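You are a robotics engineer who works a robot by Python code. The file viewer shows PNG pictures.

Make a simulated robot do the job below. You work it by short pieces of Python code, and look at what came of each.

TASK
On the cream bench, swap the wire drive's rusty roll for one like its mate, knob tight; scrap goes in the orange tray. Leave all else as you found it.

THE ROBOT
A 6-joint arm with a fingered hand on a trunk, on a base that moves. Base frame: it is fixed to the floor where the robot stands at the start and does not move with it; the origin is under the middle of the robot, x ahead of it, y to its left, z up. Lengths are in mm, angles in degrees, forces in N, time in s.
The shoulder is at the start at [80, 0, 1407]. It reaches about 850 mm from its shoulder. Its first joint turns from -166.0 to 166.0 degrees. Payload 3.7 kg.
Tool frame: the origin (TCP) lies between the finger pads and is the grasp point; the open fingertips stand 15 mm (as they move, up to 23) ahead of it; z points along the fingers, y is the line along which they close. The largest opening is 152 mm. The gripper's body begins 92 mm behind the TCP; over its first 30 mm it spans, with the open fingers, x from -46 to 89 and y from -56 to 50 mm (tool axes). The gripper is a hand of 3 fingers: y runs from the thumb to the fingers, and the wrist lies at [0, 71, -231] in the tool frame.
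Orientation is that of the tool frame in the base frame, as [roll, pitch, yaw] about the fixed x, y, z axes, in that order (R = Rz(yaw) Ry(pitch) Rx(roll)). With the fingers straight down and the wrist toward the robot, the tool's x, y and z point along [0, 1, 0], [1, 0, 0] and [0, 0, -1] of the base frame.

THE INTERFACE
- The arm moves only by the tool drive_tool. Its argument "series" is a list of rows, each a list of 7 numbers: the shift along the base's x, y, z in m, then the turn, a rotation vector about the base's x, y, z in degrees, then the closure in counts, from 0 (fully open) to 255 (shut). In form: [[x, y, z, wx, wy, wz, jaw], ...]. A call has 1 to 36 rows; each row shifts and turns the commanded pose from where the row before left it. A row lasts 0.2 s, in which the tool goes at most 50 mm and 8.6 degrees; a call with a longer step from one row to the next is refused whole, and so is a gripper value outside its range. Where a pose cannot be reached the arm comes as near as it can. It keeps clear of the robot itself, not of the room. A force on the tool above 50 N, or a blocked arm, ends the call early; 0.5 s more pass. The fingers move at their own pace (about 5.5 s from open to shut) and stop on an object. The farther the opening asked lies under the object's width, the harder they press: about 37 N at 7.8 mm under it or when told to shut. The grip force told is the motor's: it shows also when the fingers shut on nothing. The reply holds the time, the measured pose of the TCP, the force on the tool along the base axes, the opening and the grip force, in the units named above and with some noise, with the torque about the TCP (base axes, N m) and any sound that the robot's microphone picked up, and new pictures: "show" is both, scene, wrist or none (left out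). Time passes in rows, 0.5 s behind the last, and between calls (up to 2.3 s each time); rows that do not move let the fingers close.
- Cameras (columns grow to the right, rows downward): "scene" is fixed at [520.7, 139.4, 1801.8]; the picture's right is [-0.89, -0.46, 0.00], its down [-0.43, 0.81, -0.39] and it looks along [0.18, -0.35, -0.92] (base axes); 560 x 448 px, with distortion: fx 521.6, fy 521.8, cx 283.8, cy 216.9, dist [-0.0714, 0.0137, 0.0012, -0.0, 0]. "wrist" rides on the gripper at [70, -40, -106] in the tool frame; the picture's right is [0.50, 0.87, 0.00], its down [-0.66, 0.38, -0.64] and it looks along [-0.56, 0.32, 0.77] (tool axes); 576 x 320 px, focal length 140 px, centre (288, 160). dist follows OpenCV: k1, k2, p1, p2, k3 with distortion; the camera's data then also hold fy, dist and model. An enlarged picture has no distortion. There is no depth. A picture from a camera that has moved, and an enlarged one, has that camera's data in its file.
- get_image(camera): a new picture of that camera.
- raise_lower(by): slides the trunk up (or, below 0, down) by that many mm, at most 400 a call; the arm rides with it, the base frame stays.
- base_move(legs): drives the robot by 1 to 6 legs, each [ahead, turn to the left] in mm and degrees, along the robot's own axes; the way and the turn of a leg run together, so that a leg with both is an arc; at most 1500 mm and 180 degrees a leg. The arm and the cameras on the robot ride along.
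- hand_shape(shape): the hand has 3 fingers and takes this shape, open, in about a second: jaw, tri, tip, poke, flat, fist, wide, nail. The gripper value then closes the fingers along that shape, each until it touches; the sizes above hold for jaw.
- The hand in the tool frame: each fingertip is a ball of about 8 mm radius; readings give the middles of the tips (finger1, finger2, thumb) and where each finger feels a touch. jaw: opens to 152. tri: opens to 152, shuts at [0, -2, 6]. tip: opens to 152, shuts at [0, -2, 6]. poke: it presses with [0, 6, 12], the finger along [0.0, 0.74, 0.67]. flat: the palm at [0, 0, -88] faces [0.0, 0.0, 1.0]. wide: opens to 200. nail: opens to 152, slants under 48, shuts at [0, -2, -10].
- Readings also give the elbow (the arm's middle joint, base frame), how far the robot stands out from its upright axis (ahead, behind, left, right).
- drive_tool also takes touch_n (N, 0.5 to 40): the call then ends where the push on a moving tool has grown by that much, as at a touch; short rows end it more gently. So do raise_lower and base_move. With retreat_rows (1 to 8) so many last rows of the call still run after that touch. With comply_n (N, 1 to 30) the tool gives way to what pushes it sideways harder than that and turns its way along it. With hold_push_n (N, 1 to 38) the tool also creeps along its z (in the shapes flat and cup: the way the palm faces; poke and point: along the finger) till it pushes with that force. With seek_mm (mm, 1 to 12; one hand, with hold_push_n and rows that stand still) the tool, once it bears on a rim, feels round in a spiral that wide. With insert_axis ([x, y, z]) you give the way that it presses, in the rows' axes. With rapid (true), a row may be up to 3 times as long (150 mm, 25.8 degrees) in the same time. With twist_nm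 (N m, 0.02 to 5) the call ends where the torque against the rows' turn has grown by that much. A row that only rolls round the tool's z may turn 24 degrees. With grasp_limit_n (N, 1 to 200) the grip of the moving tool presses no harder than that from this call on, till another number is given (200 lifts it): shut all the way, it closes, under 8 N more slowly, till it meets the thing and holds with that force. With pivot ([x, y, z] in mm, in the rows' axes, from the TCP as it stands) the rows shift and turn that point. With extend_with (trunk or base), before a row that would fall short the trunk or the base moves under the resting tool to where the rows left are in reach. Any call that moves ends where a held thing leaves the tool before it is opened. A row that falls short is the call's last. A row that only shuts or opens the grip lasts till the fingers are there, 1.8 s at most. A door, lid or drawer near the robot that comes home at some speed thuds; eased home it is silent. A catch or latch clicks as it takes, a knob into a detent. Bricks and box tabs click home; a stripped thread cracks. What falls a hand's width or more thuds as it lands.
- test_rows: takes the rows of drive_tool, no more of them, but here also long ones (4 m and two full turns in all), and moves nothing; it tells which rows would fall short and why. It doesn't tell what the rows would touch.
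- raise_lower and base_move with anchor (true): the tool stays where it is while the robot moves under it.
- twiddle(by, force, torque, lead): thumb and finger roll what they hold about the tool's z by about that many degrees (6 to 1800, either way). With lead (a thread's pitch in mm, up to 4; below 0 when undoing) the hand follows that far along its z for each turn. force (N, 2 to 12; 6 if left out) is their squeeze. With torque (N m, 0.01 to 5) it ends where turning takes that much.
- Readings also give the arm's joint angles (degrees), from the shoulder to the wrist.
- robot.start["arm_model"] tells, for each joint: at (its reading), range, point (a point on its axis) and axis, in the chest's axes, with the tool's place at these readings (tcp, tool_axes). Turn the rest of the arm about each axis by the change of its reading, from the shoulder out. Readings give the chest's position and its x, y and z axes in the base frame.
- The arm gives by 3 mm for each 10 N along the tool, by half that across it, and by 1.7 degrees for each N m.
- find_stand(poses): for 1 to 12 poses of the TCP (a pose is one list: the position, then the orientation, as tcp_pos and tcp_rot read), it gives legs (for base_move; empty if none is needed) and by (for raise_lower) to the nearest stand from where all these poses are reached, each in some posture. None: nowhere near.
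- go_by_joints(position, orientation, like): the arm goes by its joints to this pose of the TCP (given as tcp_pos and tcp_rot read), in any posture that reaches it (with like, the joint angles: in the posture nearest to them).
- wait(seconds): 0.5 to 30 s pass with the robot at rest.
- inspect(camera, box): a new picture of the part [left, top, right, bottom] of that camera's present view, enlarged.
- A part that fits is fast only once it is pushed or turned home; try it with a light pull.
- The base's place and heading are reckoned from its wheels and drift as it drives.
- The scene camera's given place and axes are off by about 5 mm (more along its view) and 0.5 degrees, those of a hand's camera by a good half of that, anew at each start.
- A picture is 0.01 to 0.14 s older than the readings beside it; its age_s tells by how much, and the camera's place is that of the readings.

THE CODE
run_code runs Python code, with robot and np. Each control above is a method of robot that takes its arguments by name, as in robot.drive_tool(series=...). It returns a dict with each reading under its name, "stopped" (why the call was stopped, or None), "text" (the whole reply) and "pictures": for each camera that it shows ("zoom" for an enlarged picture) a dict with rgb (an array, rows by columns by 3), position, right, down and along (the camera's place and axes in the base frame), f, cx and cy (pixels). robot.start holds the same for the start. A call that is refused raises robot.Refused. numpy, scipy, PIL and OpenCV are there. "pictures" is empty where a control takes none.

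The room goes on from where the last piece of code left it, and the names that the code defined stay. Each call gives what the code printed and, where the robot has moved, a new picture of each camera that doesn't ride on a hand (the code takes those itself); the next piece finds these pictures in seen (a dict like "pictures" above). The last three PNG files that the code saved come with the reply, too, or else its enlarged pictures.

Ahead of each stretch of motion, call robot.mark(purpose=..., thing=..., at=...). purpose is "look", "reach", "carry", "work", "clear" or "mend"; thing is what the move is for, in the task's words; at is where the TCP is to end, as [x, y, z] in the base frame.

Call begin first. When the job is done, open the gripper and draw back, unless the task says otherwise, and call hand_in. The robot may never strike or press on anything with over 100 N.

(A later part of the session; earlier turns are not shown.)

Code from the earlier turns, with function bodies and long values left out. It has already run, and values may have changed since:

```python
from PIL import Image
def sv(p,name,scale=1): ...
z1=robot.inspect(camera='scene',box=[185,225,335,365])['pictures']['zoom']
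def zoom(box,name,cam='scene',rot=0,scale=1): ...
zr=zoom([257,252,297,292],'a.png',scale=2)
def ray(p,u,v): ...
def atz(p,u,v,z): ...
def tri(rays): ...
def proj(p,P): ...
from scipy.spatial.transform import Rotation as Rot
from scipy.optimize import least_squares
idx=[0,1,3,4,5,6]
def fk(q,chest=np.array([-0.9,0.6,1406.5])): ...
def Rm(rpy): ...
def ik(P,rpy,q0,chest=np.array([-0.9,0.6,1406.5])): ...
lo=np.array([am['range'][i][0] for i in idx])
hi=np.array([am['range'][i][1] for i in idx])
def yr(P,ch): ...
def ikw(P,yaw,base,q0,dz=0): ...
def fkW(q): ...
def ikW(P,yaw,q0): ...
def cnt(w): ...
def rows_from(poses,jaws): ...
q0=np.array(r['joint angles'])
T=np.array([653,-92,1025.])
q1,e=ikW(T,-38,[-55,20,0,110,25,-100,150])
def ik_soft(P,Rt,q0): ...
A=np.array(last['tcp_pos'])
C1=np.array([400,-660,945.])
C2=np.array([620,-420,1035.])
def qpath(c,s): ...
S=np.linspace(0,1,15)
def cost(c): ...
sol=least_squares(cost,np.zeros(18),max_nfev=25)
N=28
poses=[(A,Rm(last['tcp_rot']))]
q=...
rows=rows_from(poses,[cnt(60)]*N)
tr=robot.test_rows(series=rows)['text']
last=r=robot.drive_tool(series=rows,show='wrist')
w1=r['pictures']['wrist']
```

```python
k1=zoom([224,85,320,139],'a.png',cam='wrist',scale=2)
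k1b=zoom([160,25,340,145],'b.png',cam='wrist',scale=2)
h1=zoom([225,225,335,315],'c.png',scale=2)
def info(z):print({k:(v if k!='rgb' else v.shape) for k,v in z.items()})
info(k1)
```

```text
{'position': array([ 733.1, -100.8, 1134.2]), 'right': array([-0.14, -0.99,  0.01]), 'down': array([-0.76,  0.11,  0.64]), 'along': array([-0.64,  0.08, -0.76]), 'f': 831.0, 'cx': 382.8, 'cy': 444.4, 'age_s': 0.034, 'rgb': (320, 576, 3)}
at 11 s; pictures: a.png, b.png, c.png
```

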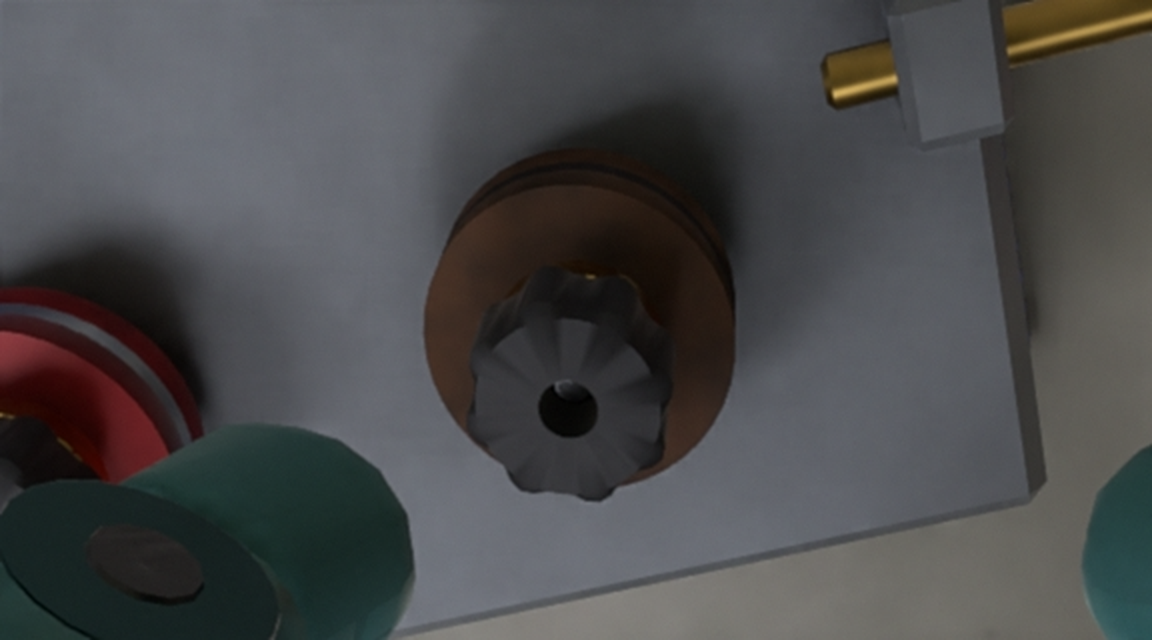

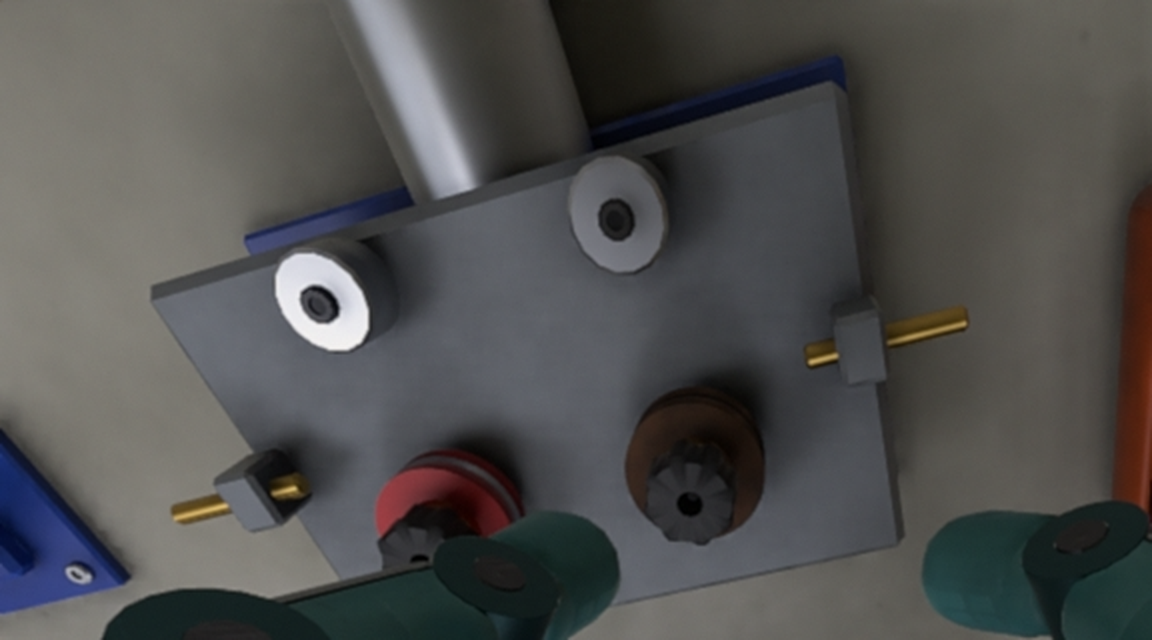

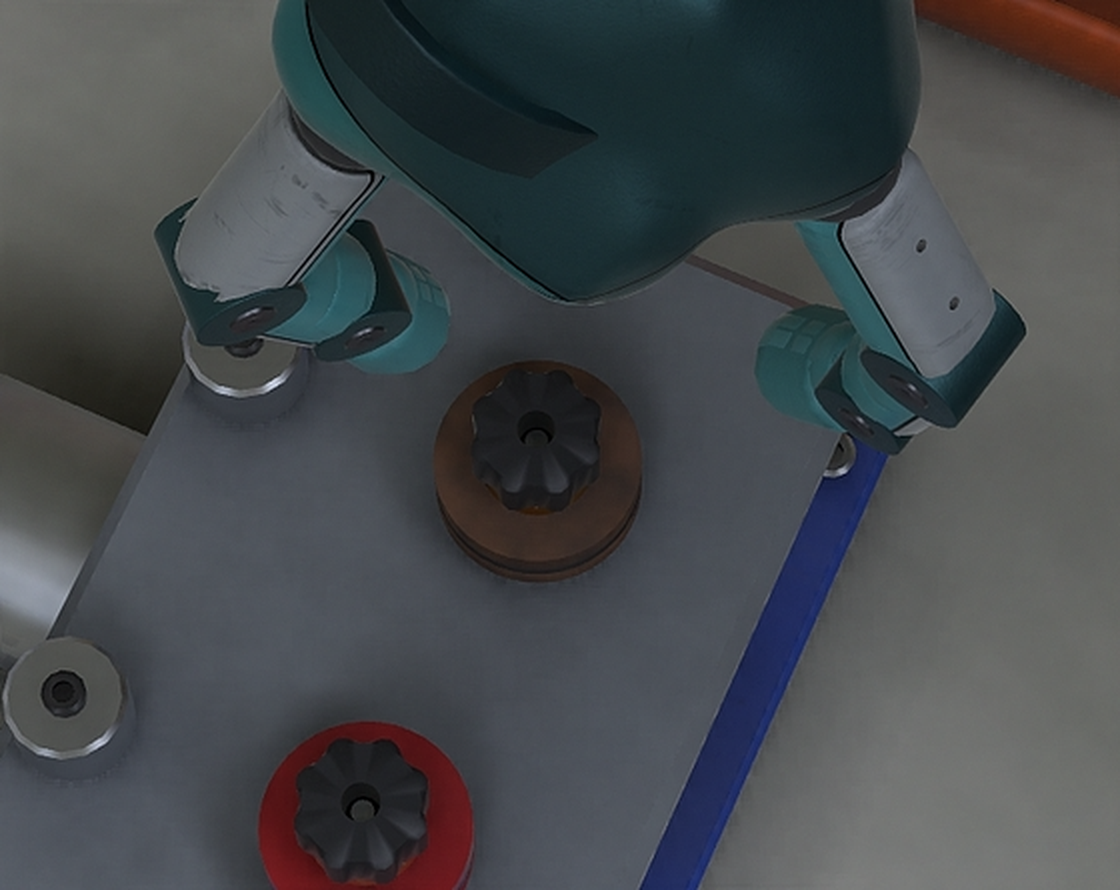

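```python
print('knob top',tri([ray(k1,568/2,408/2),ray(zr,571/2,366/2)]))
pairs={'idler1':((616,219),(242,107)),'idler2':((319,303),(185,222)),'block1':((862,344),(339,60.5)),'block2':((246,500),(208,332)),'cornerBR':((833,99),(267,35)),'cornerFR':((897,545),(443,108))}
for n,(a,b) in pairs.items():print(n,tri([ray(k1b,a[0]/2,a[1]/2),ray(z1,*b)]))
def fitcirc(p,px,z=None,r=None):
    def at(z):
        P=np.array([atz(p,u,v,z)[:2] for u,v in px]);s=least_squares(lambda x:np.linalg.norm(P-x[:2],axis=1)-x[2],[*P.mean(0),15]);return s.x,np.std(s.fun)
    if z is None:
        z0=p['position'][2]-200;x,_=at(z0);z=p['position'][2]-200*r/x[2]
    x,e=at(z);return np.array([x[0],x[1],z]),round(x[2],2),round(e,2)
px=np.array([(424,330),(440,262),(500,204),(575,185),(650,203),(715,265),(735,340),(715,420),(665,470),(445,405)])/2
print(fitcirc(k1,px,r=18));
for z in (935,940,945,950):print(fitcirc(k1,px,z=z))
for z in (955,960,965,970):print(atz(k1,568/2,408/2,z))
```

```text
knob top (array([657.31, -79.25, 970.64]), [9.8, 9.8])
idler1 (array([711.57, -74.64, 967.85]), [8.92, 8.92])
idler2 (array([706.92,  -9.24, 964.39]), [6.99, 6.99])
block1 (array([ 679.74, -124.46,  944.57]), [10.65, 10.65])
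block2 (array([668.82,  34.28, 958.02]), [6.87, 6.87])
cornerBR (array([ 722.92, -119.18,  952.34]), [10.22, 10.22])
cornerFR (array([ 616.8 , -133.26,  922.73]), [10.02, 10.02])
(array([660.61, -70.55, 946.18]), np.float64(18.0), np.float64(0.15))
(array([656.3 , -68.75, 935.  ]), np.float64(19.07), np.float64(0.16))
(array([658.23, -69.56, 940.  ]), np.float64(18.59), np.float64(0.16))
(array([660.16, -70.36, 945.  ]), np.float64(18.11), np.float64(0.15))
(array([662.09, -71.16, 950.  ]), np.float64(17.63), np.float64(0.15))
[657.13 -68.98 955.  ]
[659.25 -69.87 960.  ]
[661.37 -70.76 965.  ]
[663.49 -71.65 970.  ]
at 11 s; pictures: none, as the robot has not moved
```

```python
from PIL import ImageDraw
def tipsW(r):
    R=Rm(r['tcp_rot']);return np.array(r['tcp_pos'])+np.array(r['fingertips'])@R.T
def overlay(p,name,curves,scale=2,gain=1.0):
    im=Image.fromarray(np.clip(p['rgb']*gain,0,255).astype('uint8'));im=im.resize((im.width*scale,im.height*scale),Image.LANCZOS);d=ImageDraw.Draw(im)
    for c in curves:
        uv=proj(p,c)*scale;d.line([tuple(x) for x in uv],fill=(255,255,0),width=1)
    im.save(name)
def ball(p,C,r):
    d=C-p['position'];d/=np.linalg.norm(d);a=np.cross(d,[0,1,0.1]);a/=np.linalg.norm(a);b=np.cross(d,a);t=np.linspace(0,2*np.pi,50)
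    return C+r*(np.outer(np.cos(t),a)+np.outer(np.sin(t),b))
def circ(C,r):
    t=np.linspace(0,2*np.pi,60);return np.array(C)+r*np.c_[np.cos(t),np.sin(t),0*t]
f1=robot.inspect(camera='wrist',box=[200,110,376,208])['pictures']['zoom']
TW=tipsW(last);print(TW)
overlay(f1,'a.png',[ball(f1,c,8) for c in TW],gain=1.5)
offs=np.array([660.6,-70.5,946])-atz(zr,576/2,437/2,946);print(offs)
overlay(h1,'b.png',[ball(h1,c-offs,8) for c in TW],gain=1.5)
R=Rm(last['tcp_rot']);print(R.T@(f1['position']-last['tcp_pos']),R.T@f1['along'])
```

```text
[[ 666.7  -125.85 1020.98]
 [ 614.82  -85.86 1021.15]
 [ 676.53  -59.82 1020.46]]
[ 8.19 18.63  0.  ]
[  70.21  -40.7  -107.51] [-0.56  0.32  0.77]
at 11 s; pictures: a.png, b.png
```

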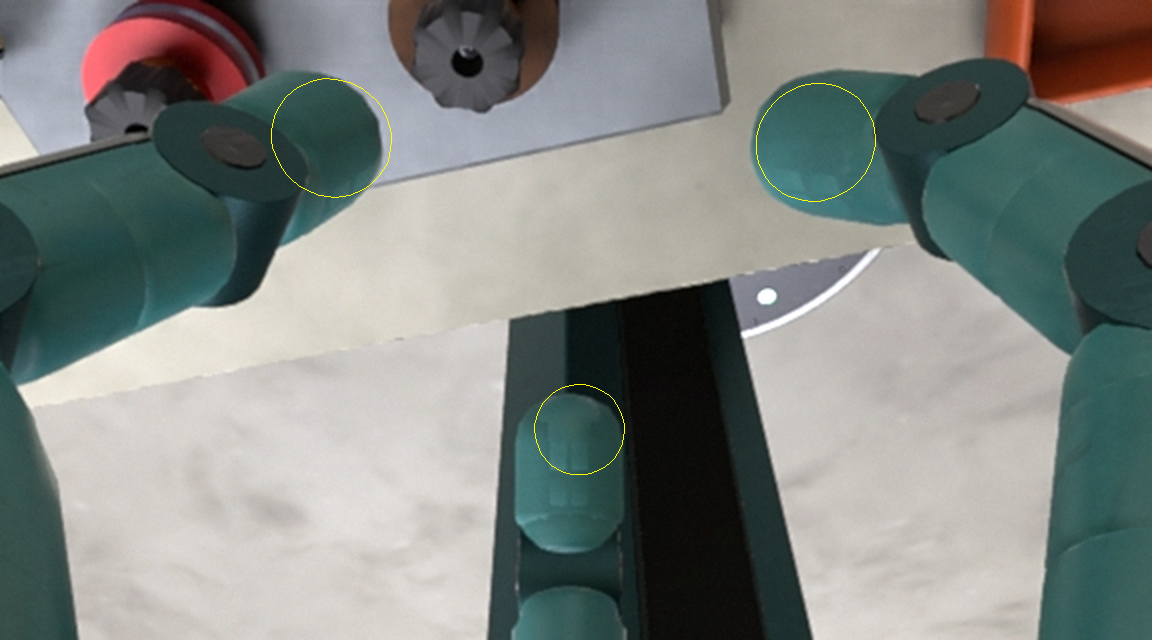

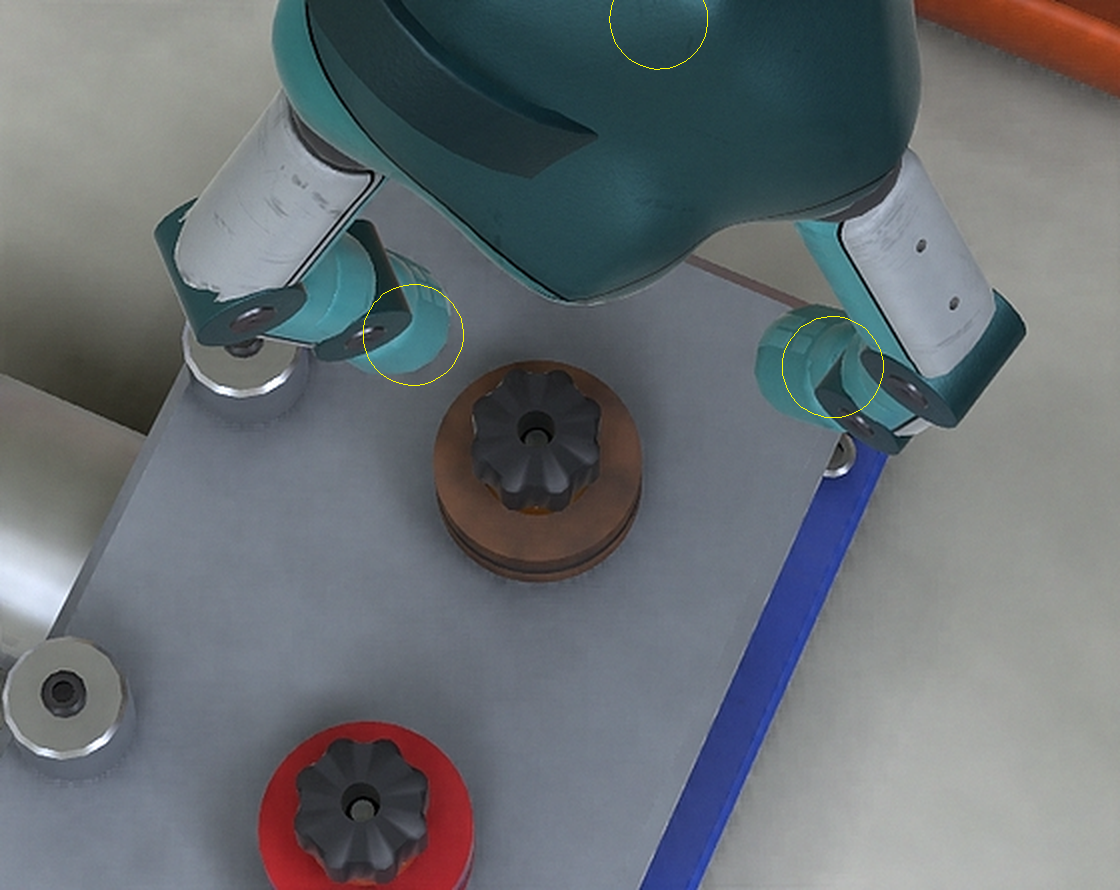

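```python
from scipy.spatial.transform import Slerp
cmdP=poses[-1][0].copy();cmdR=poses[-1][1].copy()
def line(P,yaw,w,n=None,frm=None,speed=30):
    p0,R0=frm if frm else (np.array(last['tcp_pos']),Rm(last['tcp_rot']))
    P=np.array(P,float);R1=Rm([180,0,yaw]);ang=np.degrees(Rot.from_matrix(R1@R0.T).magnitude())
    if n is None:n=max(2,int(np.ceil(np.linalg.norm(P-p0)/speed)),int(np.ceil(ang/5.5)))
    sl=Slerp([0,1],Rot.from_matrix([R0,R1]));ps=[]
    for i in range(n+1):
        t=i/n;s=min(1,0.5*t+0.5*(3*t*t-2*t**3));ps.append((p0+(P-p0)*s,sl(s).as_matrix()))
    return rows_from(ps,[cnt(w)]*n)
def brief(r):
    skip=('elbow','robot x','stands out','chest axes','trunk')
    print('\n'.join(l for l in r['text'].split('\n') if not l.startswith(skip)));print()
def drive(rows,**k):
    global last
    last=robot.drive_tool(series=rows,**k);brief(last);return last
L1=last
robot.mark(purpose='reach',thing="knob of the wire drive's rusty roll",at=[659,-71.5,988])
L2=drive(line([659,-71.5,988],-28,38,n=5))
k2=zoom([240,95,336,149],'a.png',cam='wrist',scale=2);info(k2)
k2b=zoom([210,40,390,160],'b.png',cam='wrist',scale=2)
h2=zoom([240,235,320,299],'c.png',scale=2)
```

```text
clock: 12.5
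tcp_pos: [659.0, -71.6, 987.7]
tcp_rot: [-179.7, 0.0, -28.1]
wrist_force: [0.1, 0.5, -0.4]
ft_torque: [-0.03, 0.0, 0.0]
width: 37.7
grip_force: 0.1
shape: tip
fingertips: [[22.8, 12.8, 7.3], [-23.2, 12.6, 6.6], [-0.5, -27.6, 6.2]]
joint angles: [-55.7, 17.8, 0.0, 108.1, 29.3, -96.0, 142.1]
joints allow a turn about the tool's z of: [30.0, -40.0]
chest position: [205.1, -163.9, 1406.6]

{'position': array([ 739.7,  -68.5, 1095.4]), 'right': array([ 0.03, -1.  , -0.  ]), 'down': array([-0.77, -0.03,  0.64]), 'along': array([-0.64, -0.02, -0.77]), 'f': 831.0, 'cx': 288.0, 'cy': 385.2, 'age_s': 0.023, 'rgb': (320, 576, 3)}
at 13 s; pictures: scene, a.png, b.png, c.png
```

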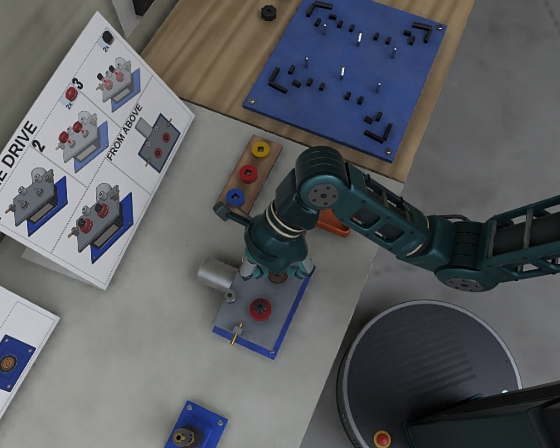

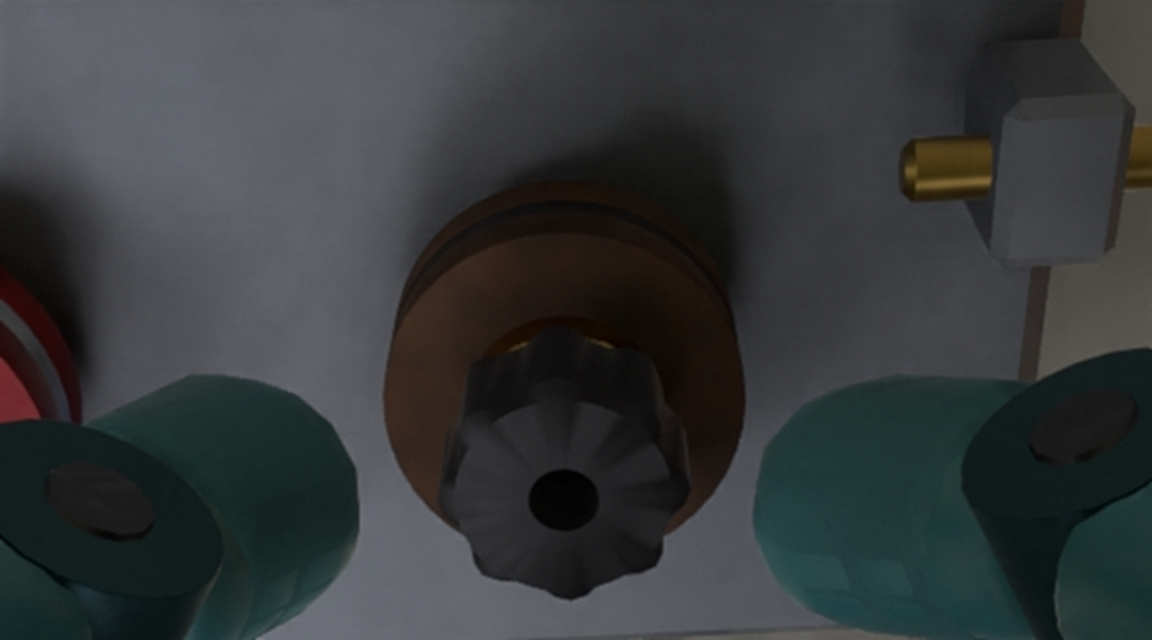

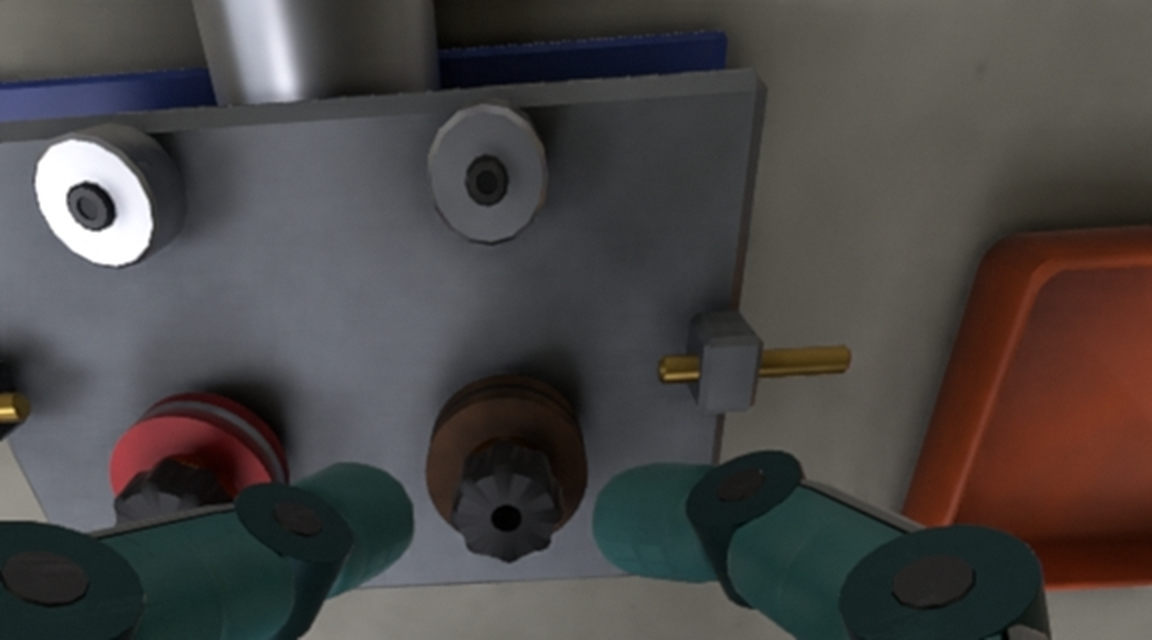

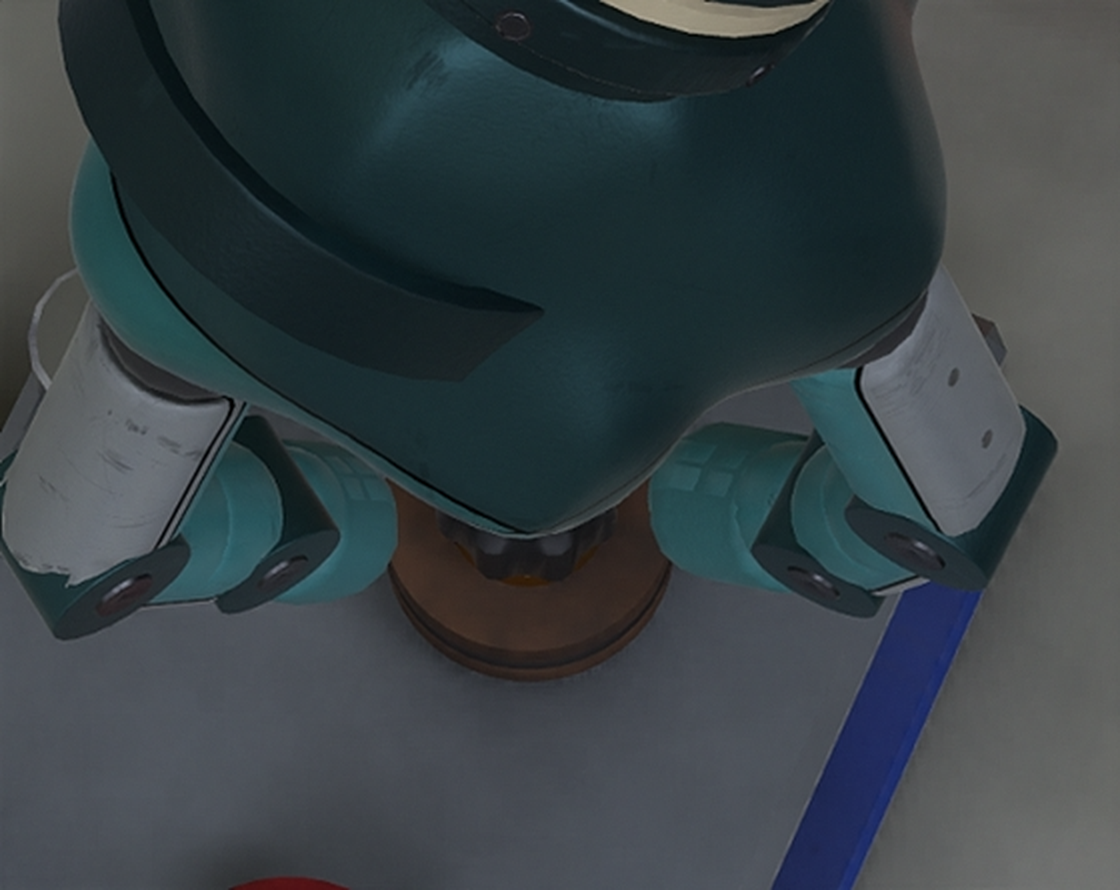

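```python
px2=np.array([(384,400),(400,325),(470,257),(565,233),(660,257),(728,325),(745,400),(725,480),(680,527),(405,475)])/2
print(fitcirc(k2,px2,r=18))
for z in (938,942,946,950):print(z,fitcirc(k1,px,z=z),fitcirc(k2,px2,z=z))
print('knob',tri([ray(k1,568/2,408/2),ray(k2,564/2,499/2)]))
for z in (958,961,964,967):print(atz(k2,564/2,499/2,z),atz(k1,568/2,408/2,z),np.linalg.norm(atz(k2,441/2,499/2,z-2)-atz(k2,691/2,490/2,z-2)))
print('idler1',tri([ray(k1b,616/2,219/2),ray(k2b,487/2,180/2)]))
print('idler2',tri([ray(k1b,319/2,303/2),ray(k2b,90/2,205/2)]))
print('tube tip',atz(k2,905/2,170/2,939),atz(k1,826/2,82/2,939))
for z in (942,945,948):print('block',[atz(k2,u/2,v/2,z) for u,v in[(1005,120),(995,258),(1105,258)]],atz(k1,920/2,142/2,z))
print('scene tube tip',atz(z1,331,83,939)-atz(zr,576/2,437/2,946))
overlay(k2,'a.png',[ball(k2,c,8) for c in tipsW(L2)],gain=1.5)
overlay(h2,'b.png',[ball(h2,c-[4.9,17.9,0],8) for c in tipsW(L2)],gain=1.5)
```

```text
(array([661.18, -69.7 , 946.11]), np.float64(18.0), np.float64(0.09))
938 (array([657.46, -69.23, 938.  ]), np.float64(18.78), np.float64(0.16)) (array([656.92, -69.76, 938.  ]), np.float64(18.98), np.float64(0.1))
942 (array([659.  , -69.88, 942.  ]), np.float64(18.4), np.float64(0.16)) (array([659.02, -69.73, 942.  ]), np.float64(18.5), np.float64(0.09))
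946 (array([660.55, -70.52, 946.  ]), np.float64(18.02), np.float64(0.15)) (array([661.13, -69.7 , 946.  ]), np.float64(18.01), np.float64(0.09))
950 (array([662.09, -71.16, 950.  ]), np.float64(17.63), np.float64(0.15)) (array([663.23, -69.67, 950.  ]), np.float64(17.53), np.float64(0.09))
knob (array([659.07, -69.79, 959.64]), [0.03, 0.03])
[658.07 -69.78 958.  ] [658.4  -69.52 958.  ] 24.049816712242066
[659.86 -69.76 961.  ] [659.67 -70.05 961.  ] 23.532245333929826
[661.64 -69.73 964.  ] [660.95 -70.58 964.  ] 23.01467395561759
[663.42 -69.7  967.  ] [662.22 -71.11 967.  ] 22.497102577305363
idler1 (array([716.58, -64.36, 939.99]), [0.03, 0.03])
idler2 (array([710.13,   8.16, 939.42]), [0.15, 0.15])
tube tip [ 683.52 -101.    939.  ] [ 683.   -101.93  939.  ]
block [array([ 689.43, -108.69,  942.  ]), array([ 676.51, -110.34,  942.  ]), array([ 676.89, -120.84,  942.  ])] [ 676.26 -111.44  942.  ]
block [array([ 690.42, -107.91,  945.  ]), array([ 677.75, -109.52,  945.  ]), array([ 678.12, -119.82,  945.  ])] [ 677.15 -111.27  945.  ]
block [array([ 691.4 , -107.12,  948.  ]), array([ 678.98, -108.7 ,  948.  ]), array([ 679.35, -118.79,  948.  ])] [ 678.04 -111.11  948.  ]
scene tube tip [ 21.26 -33.1   -7.  ]
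at 13 s; pictures: a.png, b.png
```

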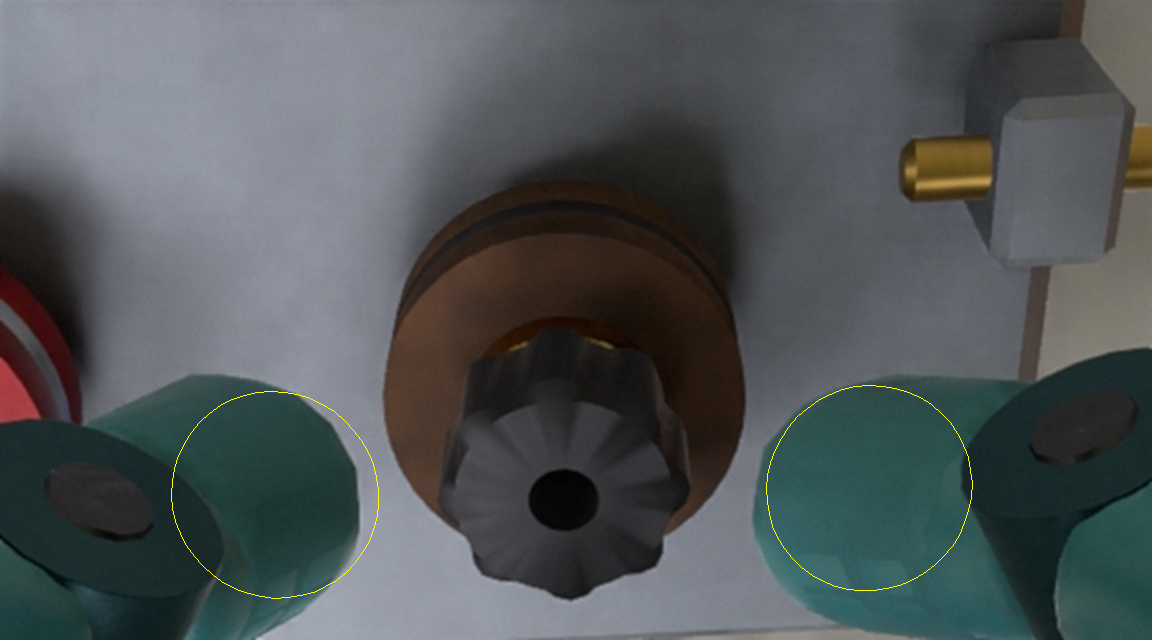

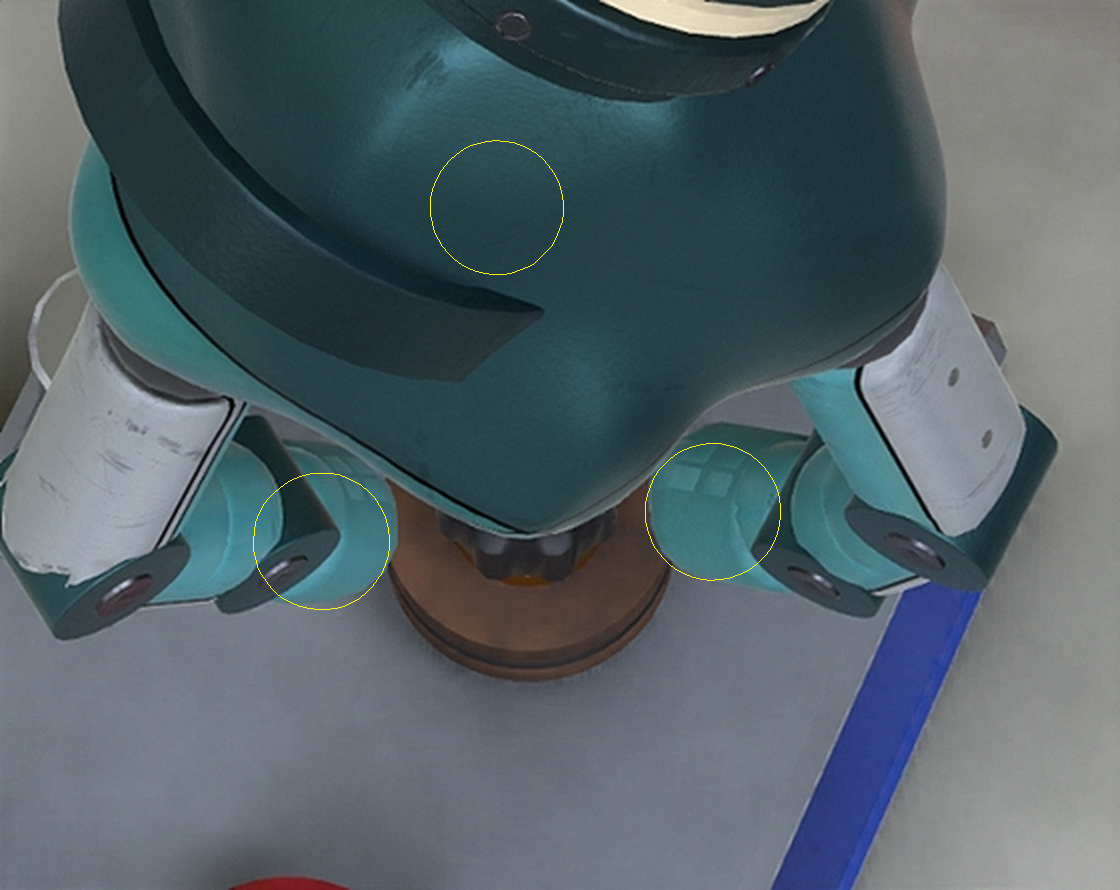

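```python
robot.mark(purpose='reach',thing="knob of the wire drive's rusty roll",at=[659.5,-71,962])
L3=drive(line([659.5,-71,962],-28,31,n=5),touch_n=4)
k3=zoom([240,115,336,169],'a.png',cam='wrist',scale=2)
overlay(k3,'a.png',[],gain=1.8)
```

```text
clock: 14.0
tcp_pos: [659.1, -71.7, 962.5]
tcp_rot: [179.8, 0.3, -28.2]
wrist_force: [-0.2, 0.2, -0.3]
ft_torque: [-0.02, 0.01, 0.01]
width: 29.9
grip_force: 0.0
shape: tip
fingertips: [[20.9, 12.5, 5.6], [-19.8, 12.0, 6.1], [0.8, -23.3, 5.8]]
joint angles: [-55.9, 16.5, 0.0, 104.3, 28.9, -91.8, 140.0]
joints allow a turn about the tool's z of: [30.0, -40.0]
chest position: [205.2, -163.9, 1406.6]
at 14 s; pictures: scene, a.png
```

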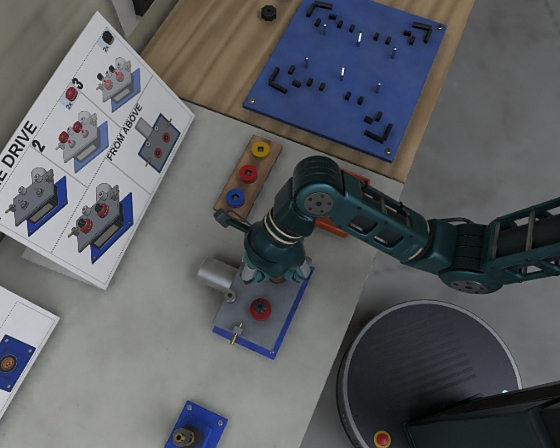

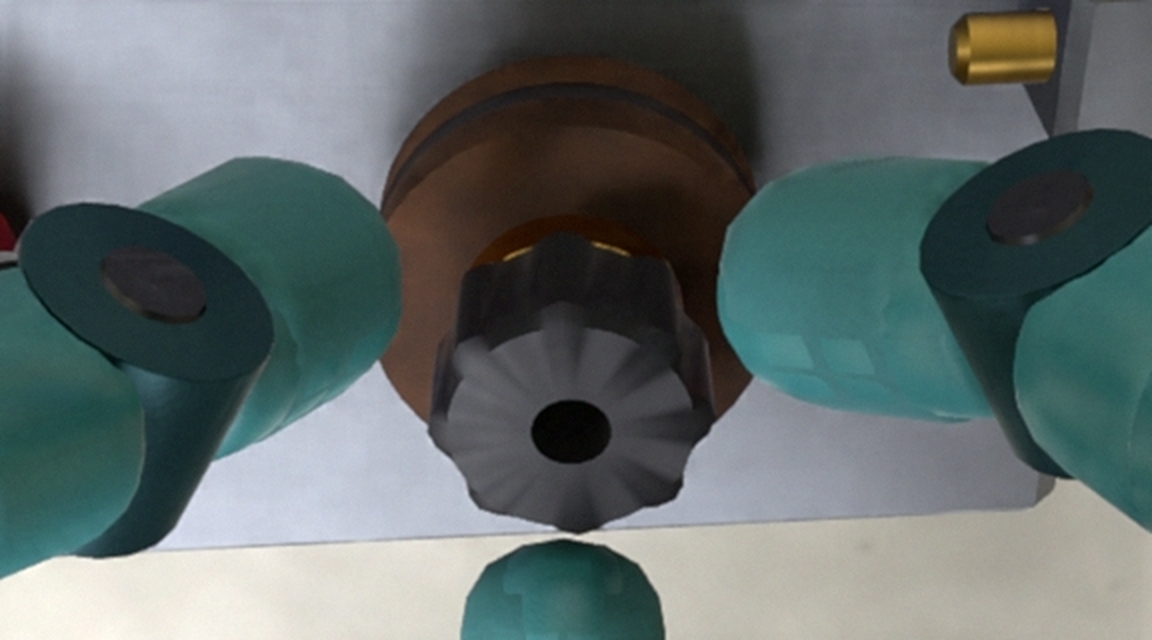

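```python
print('knob',tri([ray(k1,568/2,408/2),ray(k2,564/2,499/2),ray(k3,571/2,431/2)]))
robot.mark(purpose='work',thing="knob of the wire drive's rusty roll",at=[659.5,-71,963])
last=robot.twiddle(by=-360,force=8,torque=0.6,lead=-1.0);brief(last)
def wz(name='a.png',box=[240,115,336,169],gain=1.8):
    k=robot.inspect(camera='wrist',box=box)['pictures']['zoom'];overlay(k,name,[],gain=gain);return k
k4=wz()
```

```text
knob (array([658.68, -69.8 , 958.6 ]), [0.17, 0.22, 0.31])
clock: 80.8
tcp_pos: [659.5, -71.0, 960.7]
tcp_rot: [179.9, 0.1, -7.2]
wrist_force: [0.2, -0.3, 0.6]
mean force: [-0.24, 0.14, -0.11]
ft_torque: [-0.03, -0.02, -0.01]
width: 26.1
grip_force: 0.1
shape: tip
fingertips: [[17.5, 10.3, 6.5], [-17.3, 11.5, 6.3], [-0.9, -20.9, 6.2]]
joint angles: [-54.0, 19.6, 0.0, 99.1, 38.4, -100.9, 122.1]
chest position: [205.1, -163.9, 1406.6]
fingers rolled: -260.0
strokes: 9
at 81 s; pictures: scene, a.png
```

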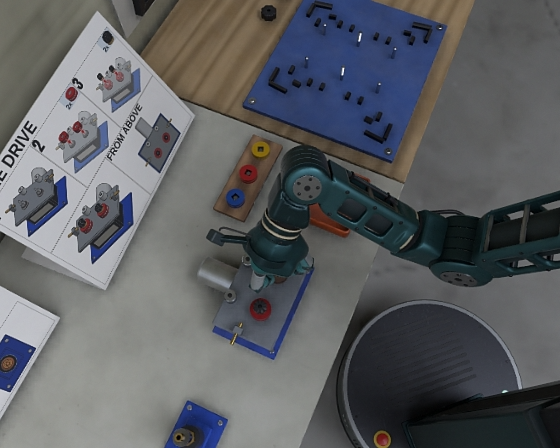

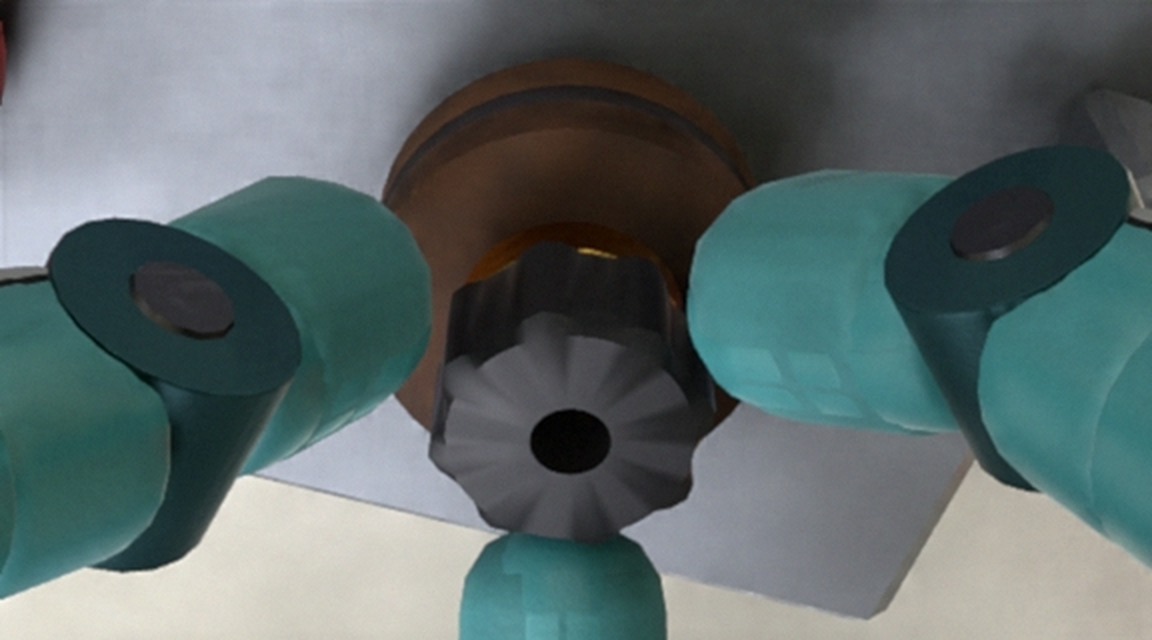

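```python
print(last['text']);print(last['stopped'])
def knobrise(k,hole,rim):
    # roll's near top rim and knob's hole centre give the knob top's height above the roll
    Pr=atz(k,rim[0]/2,rim[1]/2,942.);h=k['along'][:2]/np.linalg.norm(k['along'][:2]);C=Pr[:2]+18.5*h
    o,d=ray(k,hole[0]/2,hole[1]/2);t=((C-o[:2])@h)/(d[:2]@h);return C,(o+t*d)
print(knobrise(k3,(571,431),(570,126)),knobrise(k4,(570,441),(568,128)))
h3=zoom([240,235,320,299],'c.png',scale=2)
```

```text
clock: 80.8
tcp_pos: [659.5, -71.0, 960.7]
tcp_rot: [179.9, 0.1, -7.2]
wrist_force: [0.2, -0.3, 0.6]
mean force: [-0.24, 0.14, -0.11]
ft_torque: [-0.03, -0.02, -0.01]
width: 26.1
grip_force: 0.1
shape: tip
fingertips: [[17.5, 10.3, 6.5], [-17.3, 11.5, 6.3], [-0.9, -20.9, 6.2]]
joint angles: [-54.0, 19.6, 0.0, 99.1, 38.4, -100.9, 122.1]
elbow: [408.0, -189.5, 1097.0]
trunk travel left (down, up): [-767.0, 73.0]
robot x, y, heading: [202.0, -164.2, -42.6]
stands out: [371.0, 268.0, 478.0, 304.0]
chest position: [205.1, -163.9, 1406.6]
chest axes: [[0.7352, -0.6778, 0.0], [0.6778, 0.7352, -0.0001], [0.0001, 0.0001, 1.0]]
fingers rolled: -260.0
strokes: 9
None
(array([659.7 , -69.93]), array([659.7 , -69.96, 959.54])) (array([659.1, -69.5]), array([659.18, -69.7 , 960.22]))
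at 81 s; pictures: c.png
```

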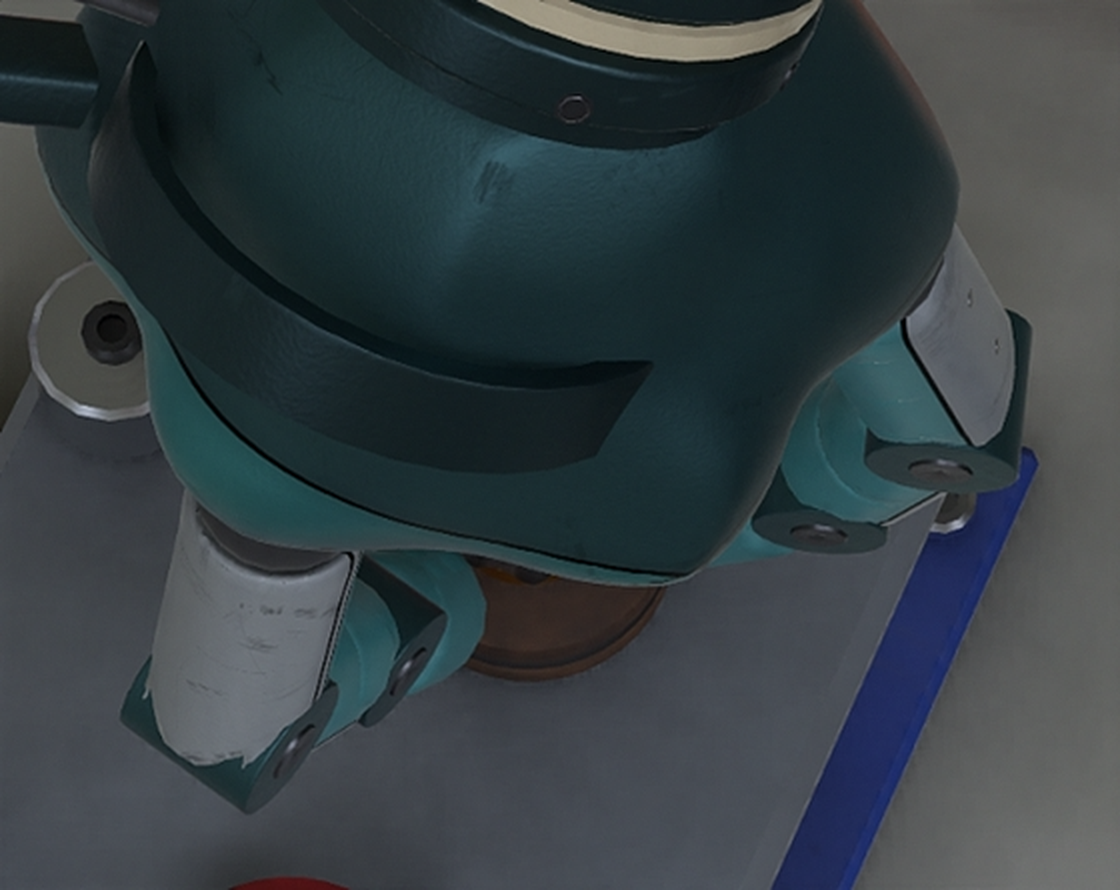

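```python
import time
t0=time.time()
robot.mark(purpose='work',thing="knob of the wire drive's rusty roll",at=[659.5,-71,966])
last=robot.twiddle(by=-1800,force=6,lead=-1.0); brief(last); print(last['stopped'], time.time()-t0)
k5=wz()
```

```text
clock: 147.4
tcp_pos: [657.0, -71.9, 961.0]
tcp_rot: [179.2, -0.1, -7.0]
wrist_force: [0.5, 0.5, 0.2]
mean force: [-0.4, -0.15, -0.12]
ft_torque: [-0.01, 0.02, -0.03]
width: 29.2
grip_force: 0.1
shape: tip
fingertips: [[19.7, 11.1, 5.7], [-18.7, 10.9, 6.3], [0.6, -22.6, 5.9]]
joint angles: [-54.5, 19.6, 0.0, 99.1, 37.5, -101.1, 121.9]
chest position: [205.1, -163.9, 1406.6]
fingers rolled: -270.0
strokes: 9

None 25.694555044174194
at 147 s; pictures: scene, a.png
```

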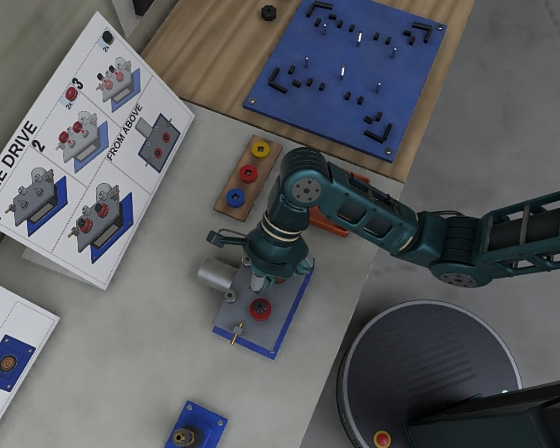

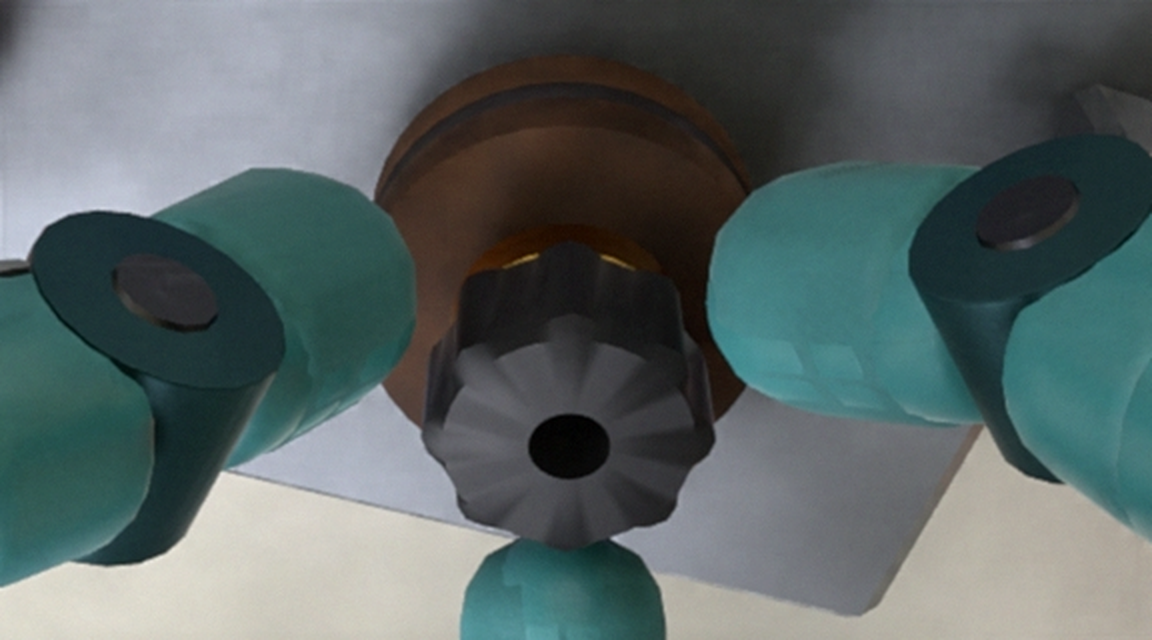

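```python
print(knobrise(k5,(569,446),(564,125)))
for i in range(3):
    last=robot.twiddle(by=-1800,force=6,lead=-1.0);brief(last);print(last['stopped'])
    k6=wz('abc'[i]+'.png')
    if last['stopped']:break
```

```text
(array([658.64, -70.48]), array([658.56, -70.29, 960.96]))
clock: 213.9
tcp_pos: [657.3, -71.8, 960.4]
tcp_rot: [179.1, -0.7, -6.7]
wrist_force: [0.7, 0.0, -0.3]
mean force: [-0.45, 0.02, -0.36]
ft_torque: [0.01, 0.0, 0.02]
width: 28.9
grip_force: 0.0
shape: tip
fingertips: [[19.7, 11.1, 5.7], [-19.6, 10.6, 6.5], [0.3, -24.0, 6.2]]
joint angles: [-54.5, 19.3, 0.0, 99.5, 37.5, -101.0, 121.6]
chest position: [205.1, -163.9, 1406.6]
fingers rolled: -270.0
strokes: 9

None
clock: 279.8
tcp_pos: [657.3, -71.9, 960.9]
tcp_rot: [179.1, -1.9, -6.6]
wrist_force: [-0.3, -0.5, 0.1]
mean force: [-0.25, -0.34, -0.37]
ft_torque: [-0.03, -0.01, 0.01]
width: 28.3
grip_force: 0.0
shape: tip
fingertips: [[19.7, 11.1, 5.7], [-18.9, 11.1, 6.6], [0.3, -24.0, 6.2]]
joint angles: [-54.8, 18.6, 0.0, 100.7, 36.8, -100.5, 121.2]
chest position: [205.1, -163.9, 1406.6]
fingers rolled: -270.0
strokes: 9

None
clock: 305.0
tcp_pos: [657.1, -70.7, 964.8]
tcp_rot: [179.1, -1.9, -6.3]
wrist_force: [0.1, 0.0, 0.7]
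ft_torque: [0.01, 0.05, -0.03]
width: 21.3
grip_force: 5.7
shape: tip
fingertips: [[15.9, 8.6, 5.9], [-15.0, 8.9, 5.4], [0.3, -16.7, 6.5]]
touch: [[11.6, 6.0, 4.6], [-8.8, 6.7, 6.2], [1.5, -11.5, 6.2]]
joint angles: [-54.8, 18.9, 0.0, 101.2, 37.1, -101.3, 121.3]
chest position: [205.1, -163.9, 1406.6]
fingers rolled: -120.0
strokes: 4
stopped: it has come off its thread and is still held

it has come off its thread and is still held
at 305 s; pictures: scene, a.png, b.png, c.png
```

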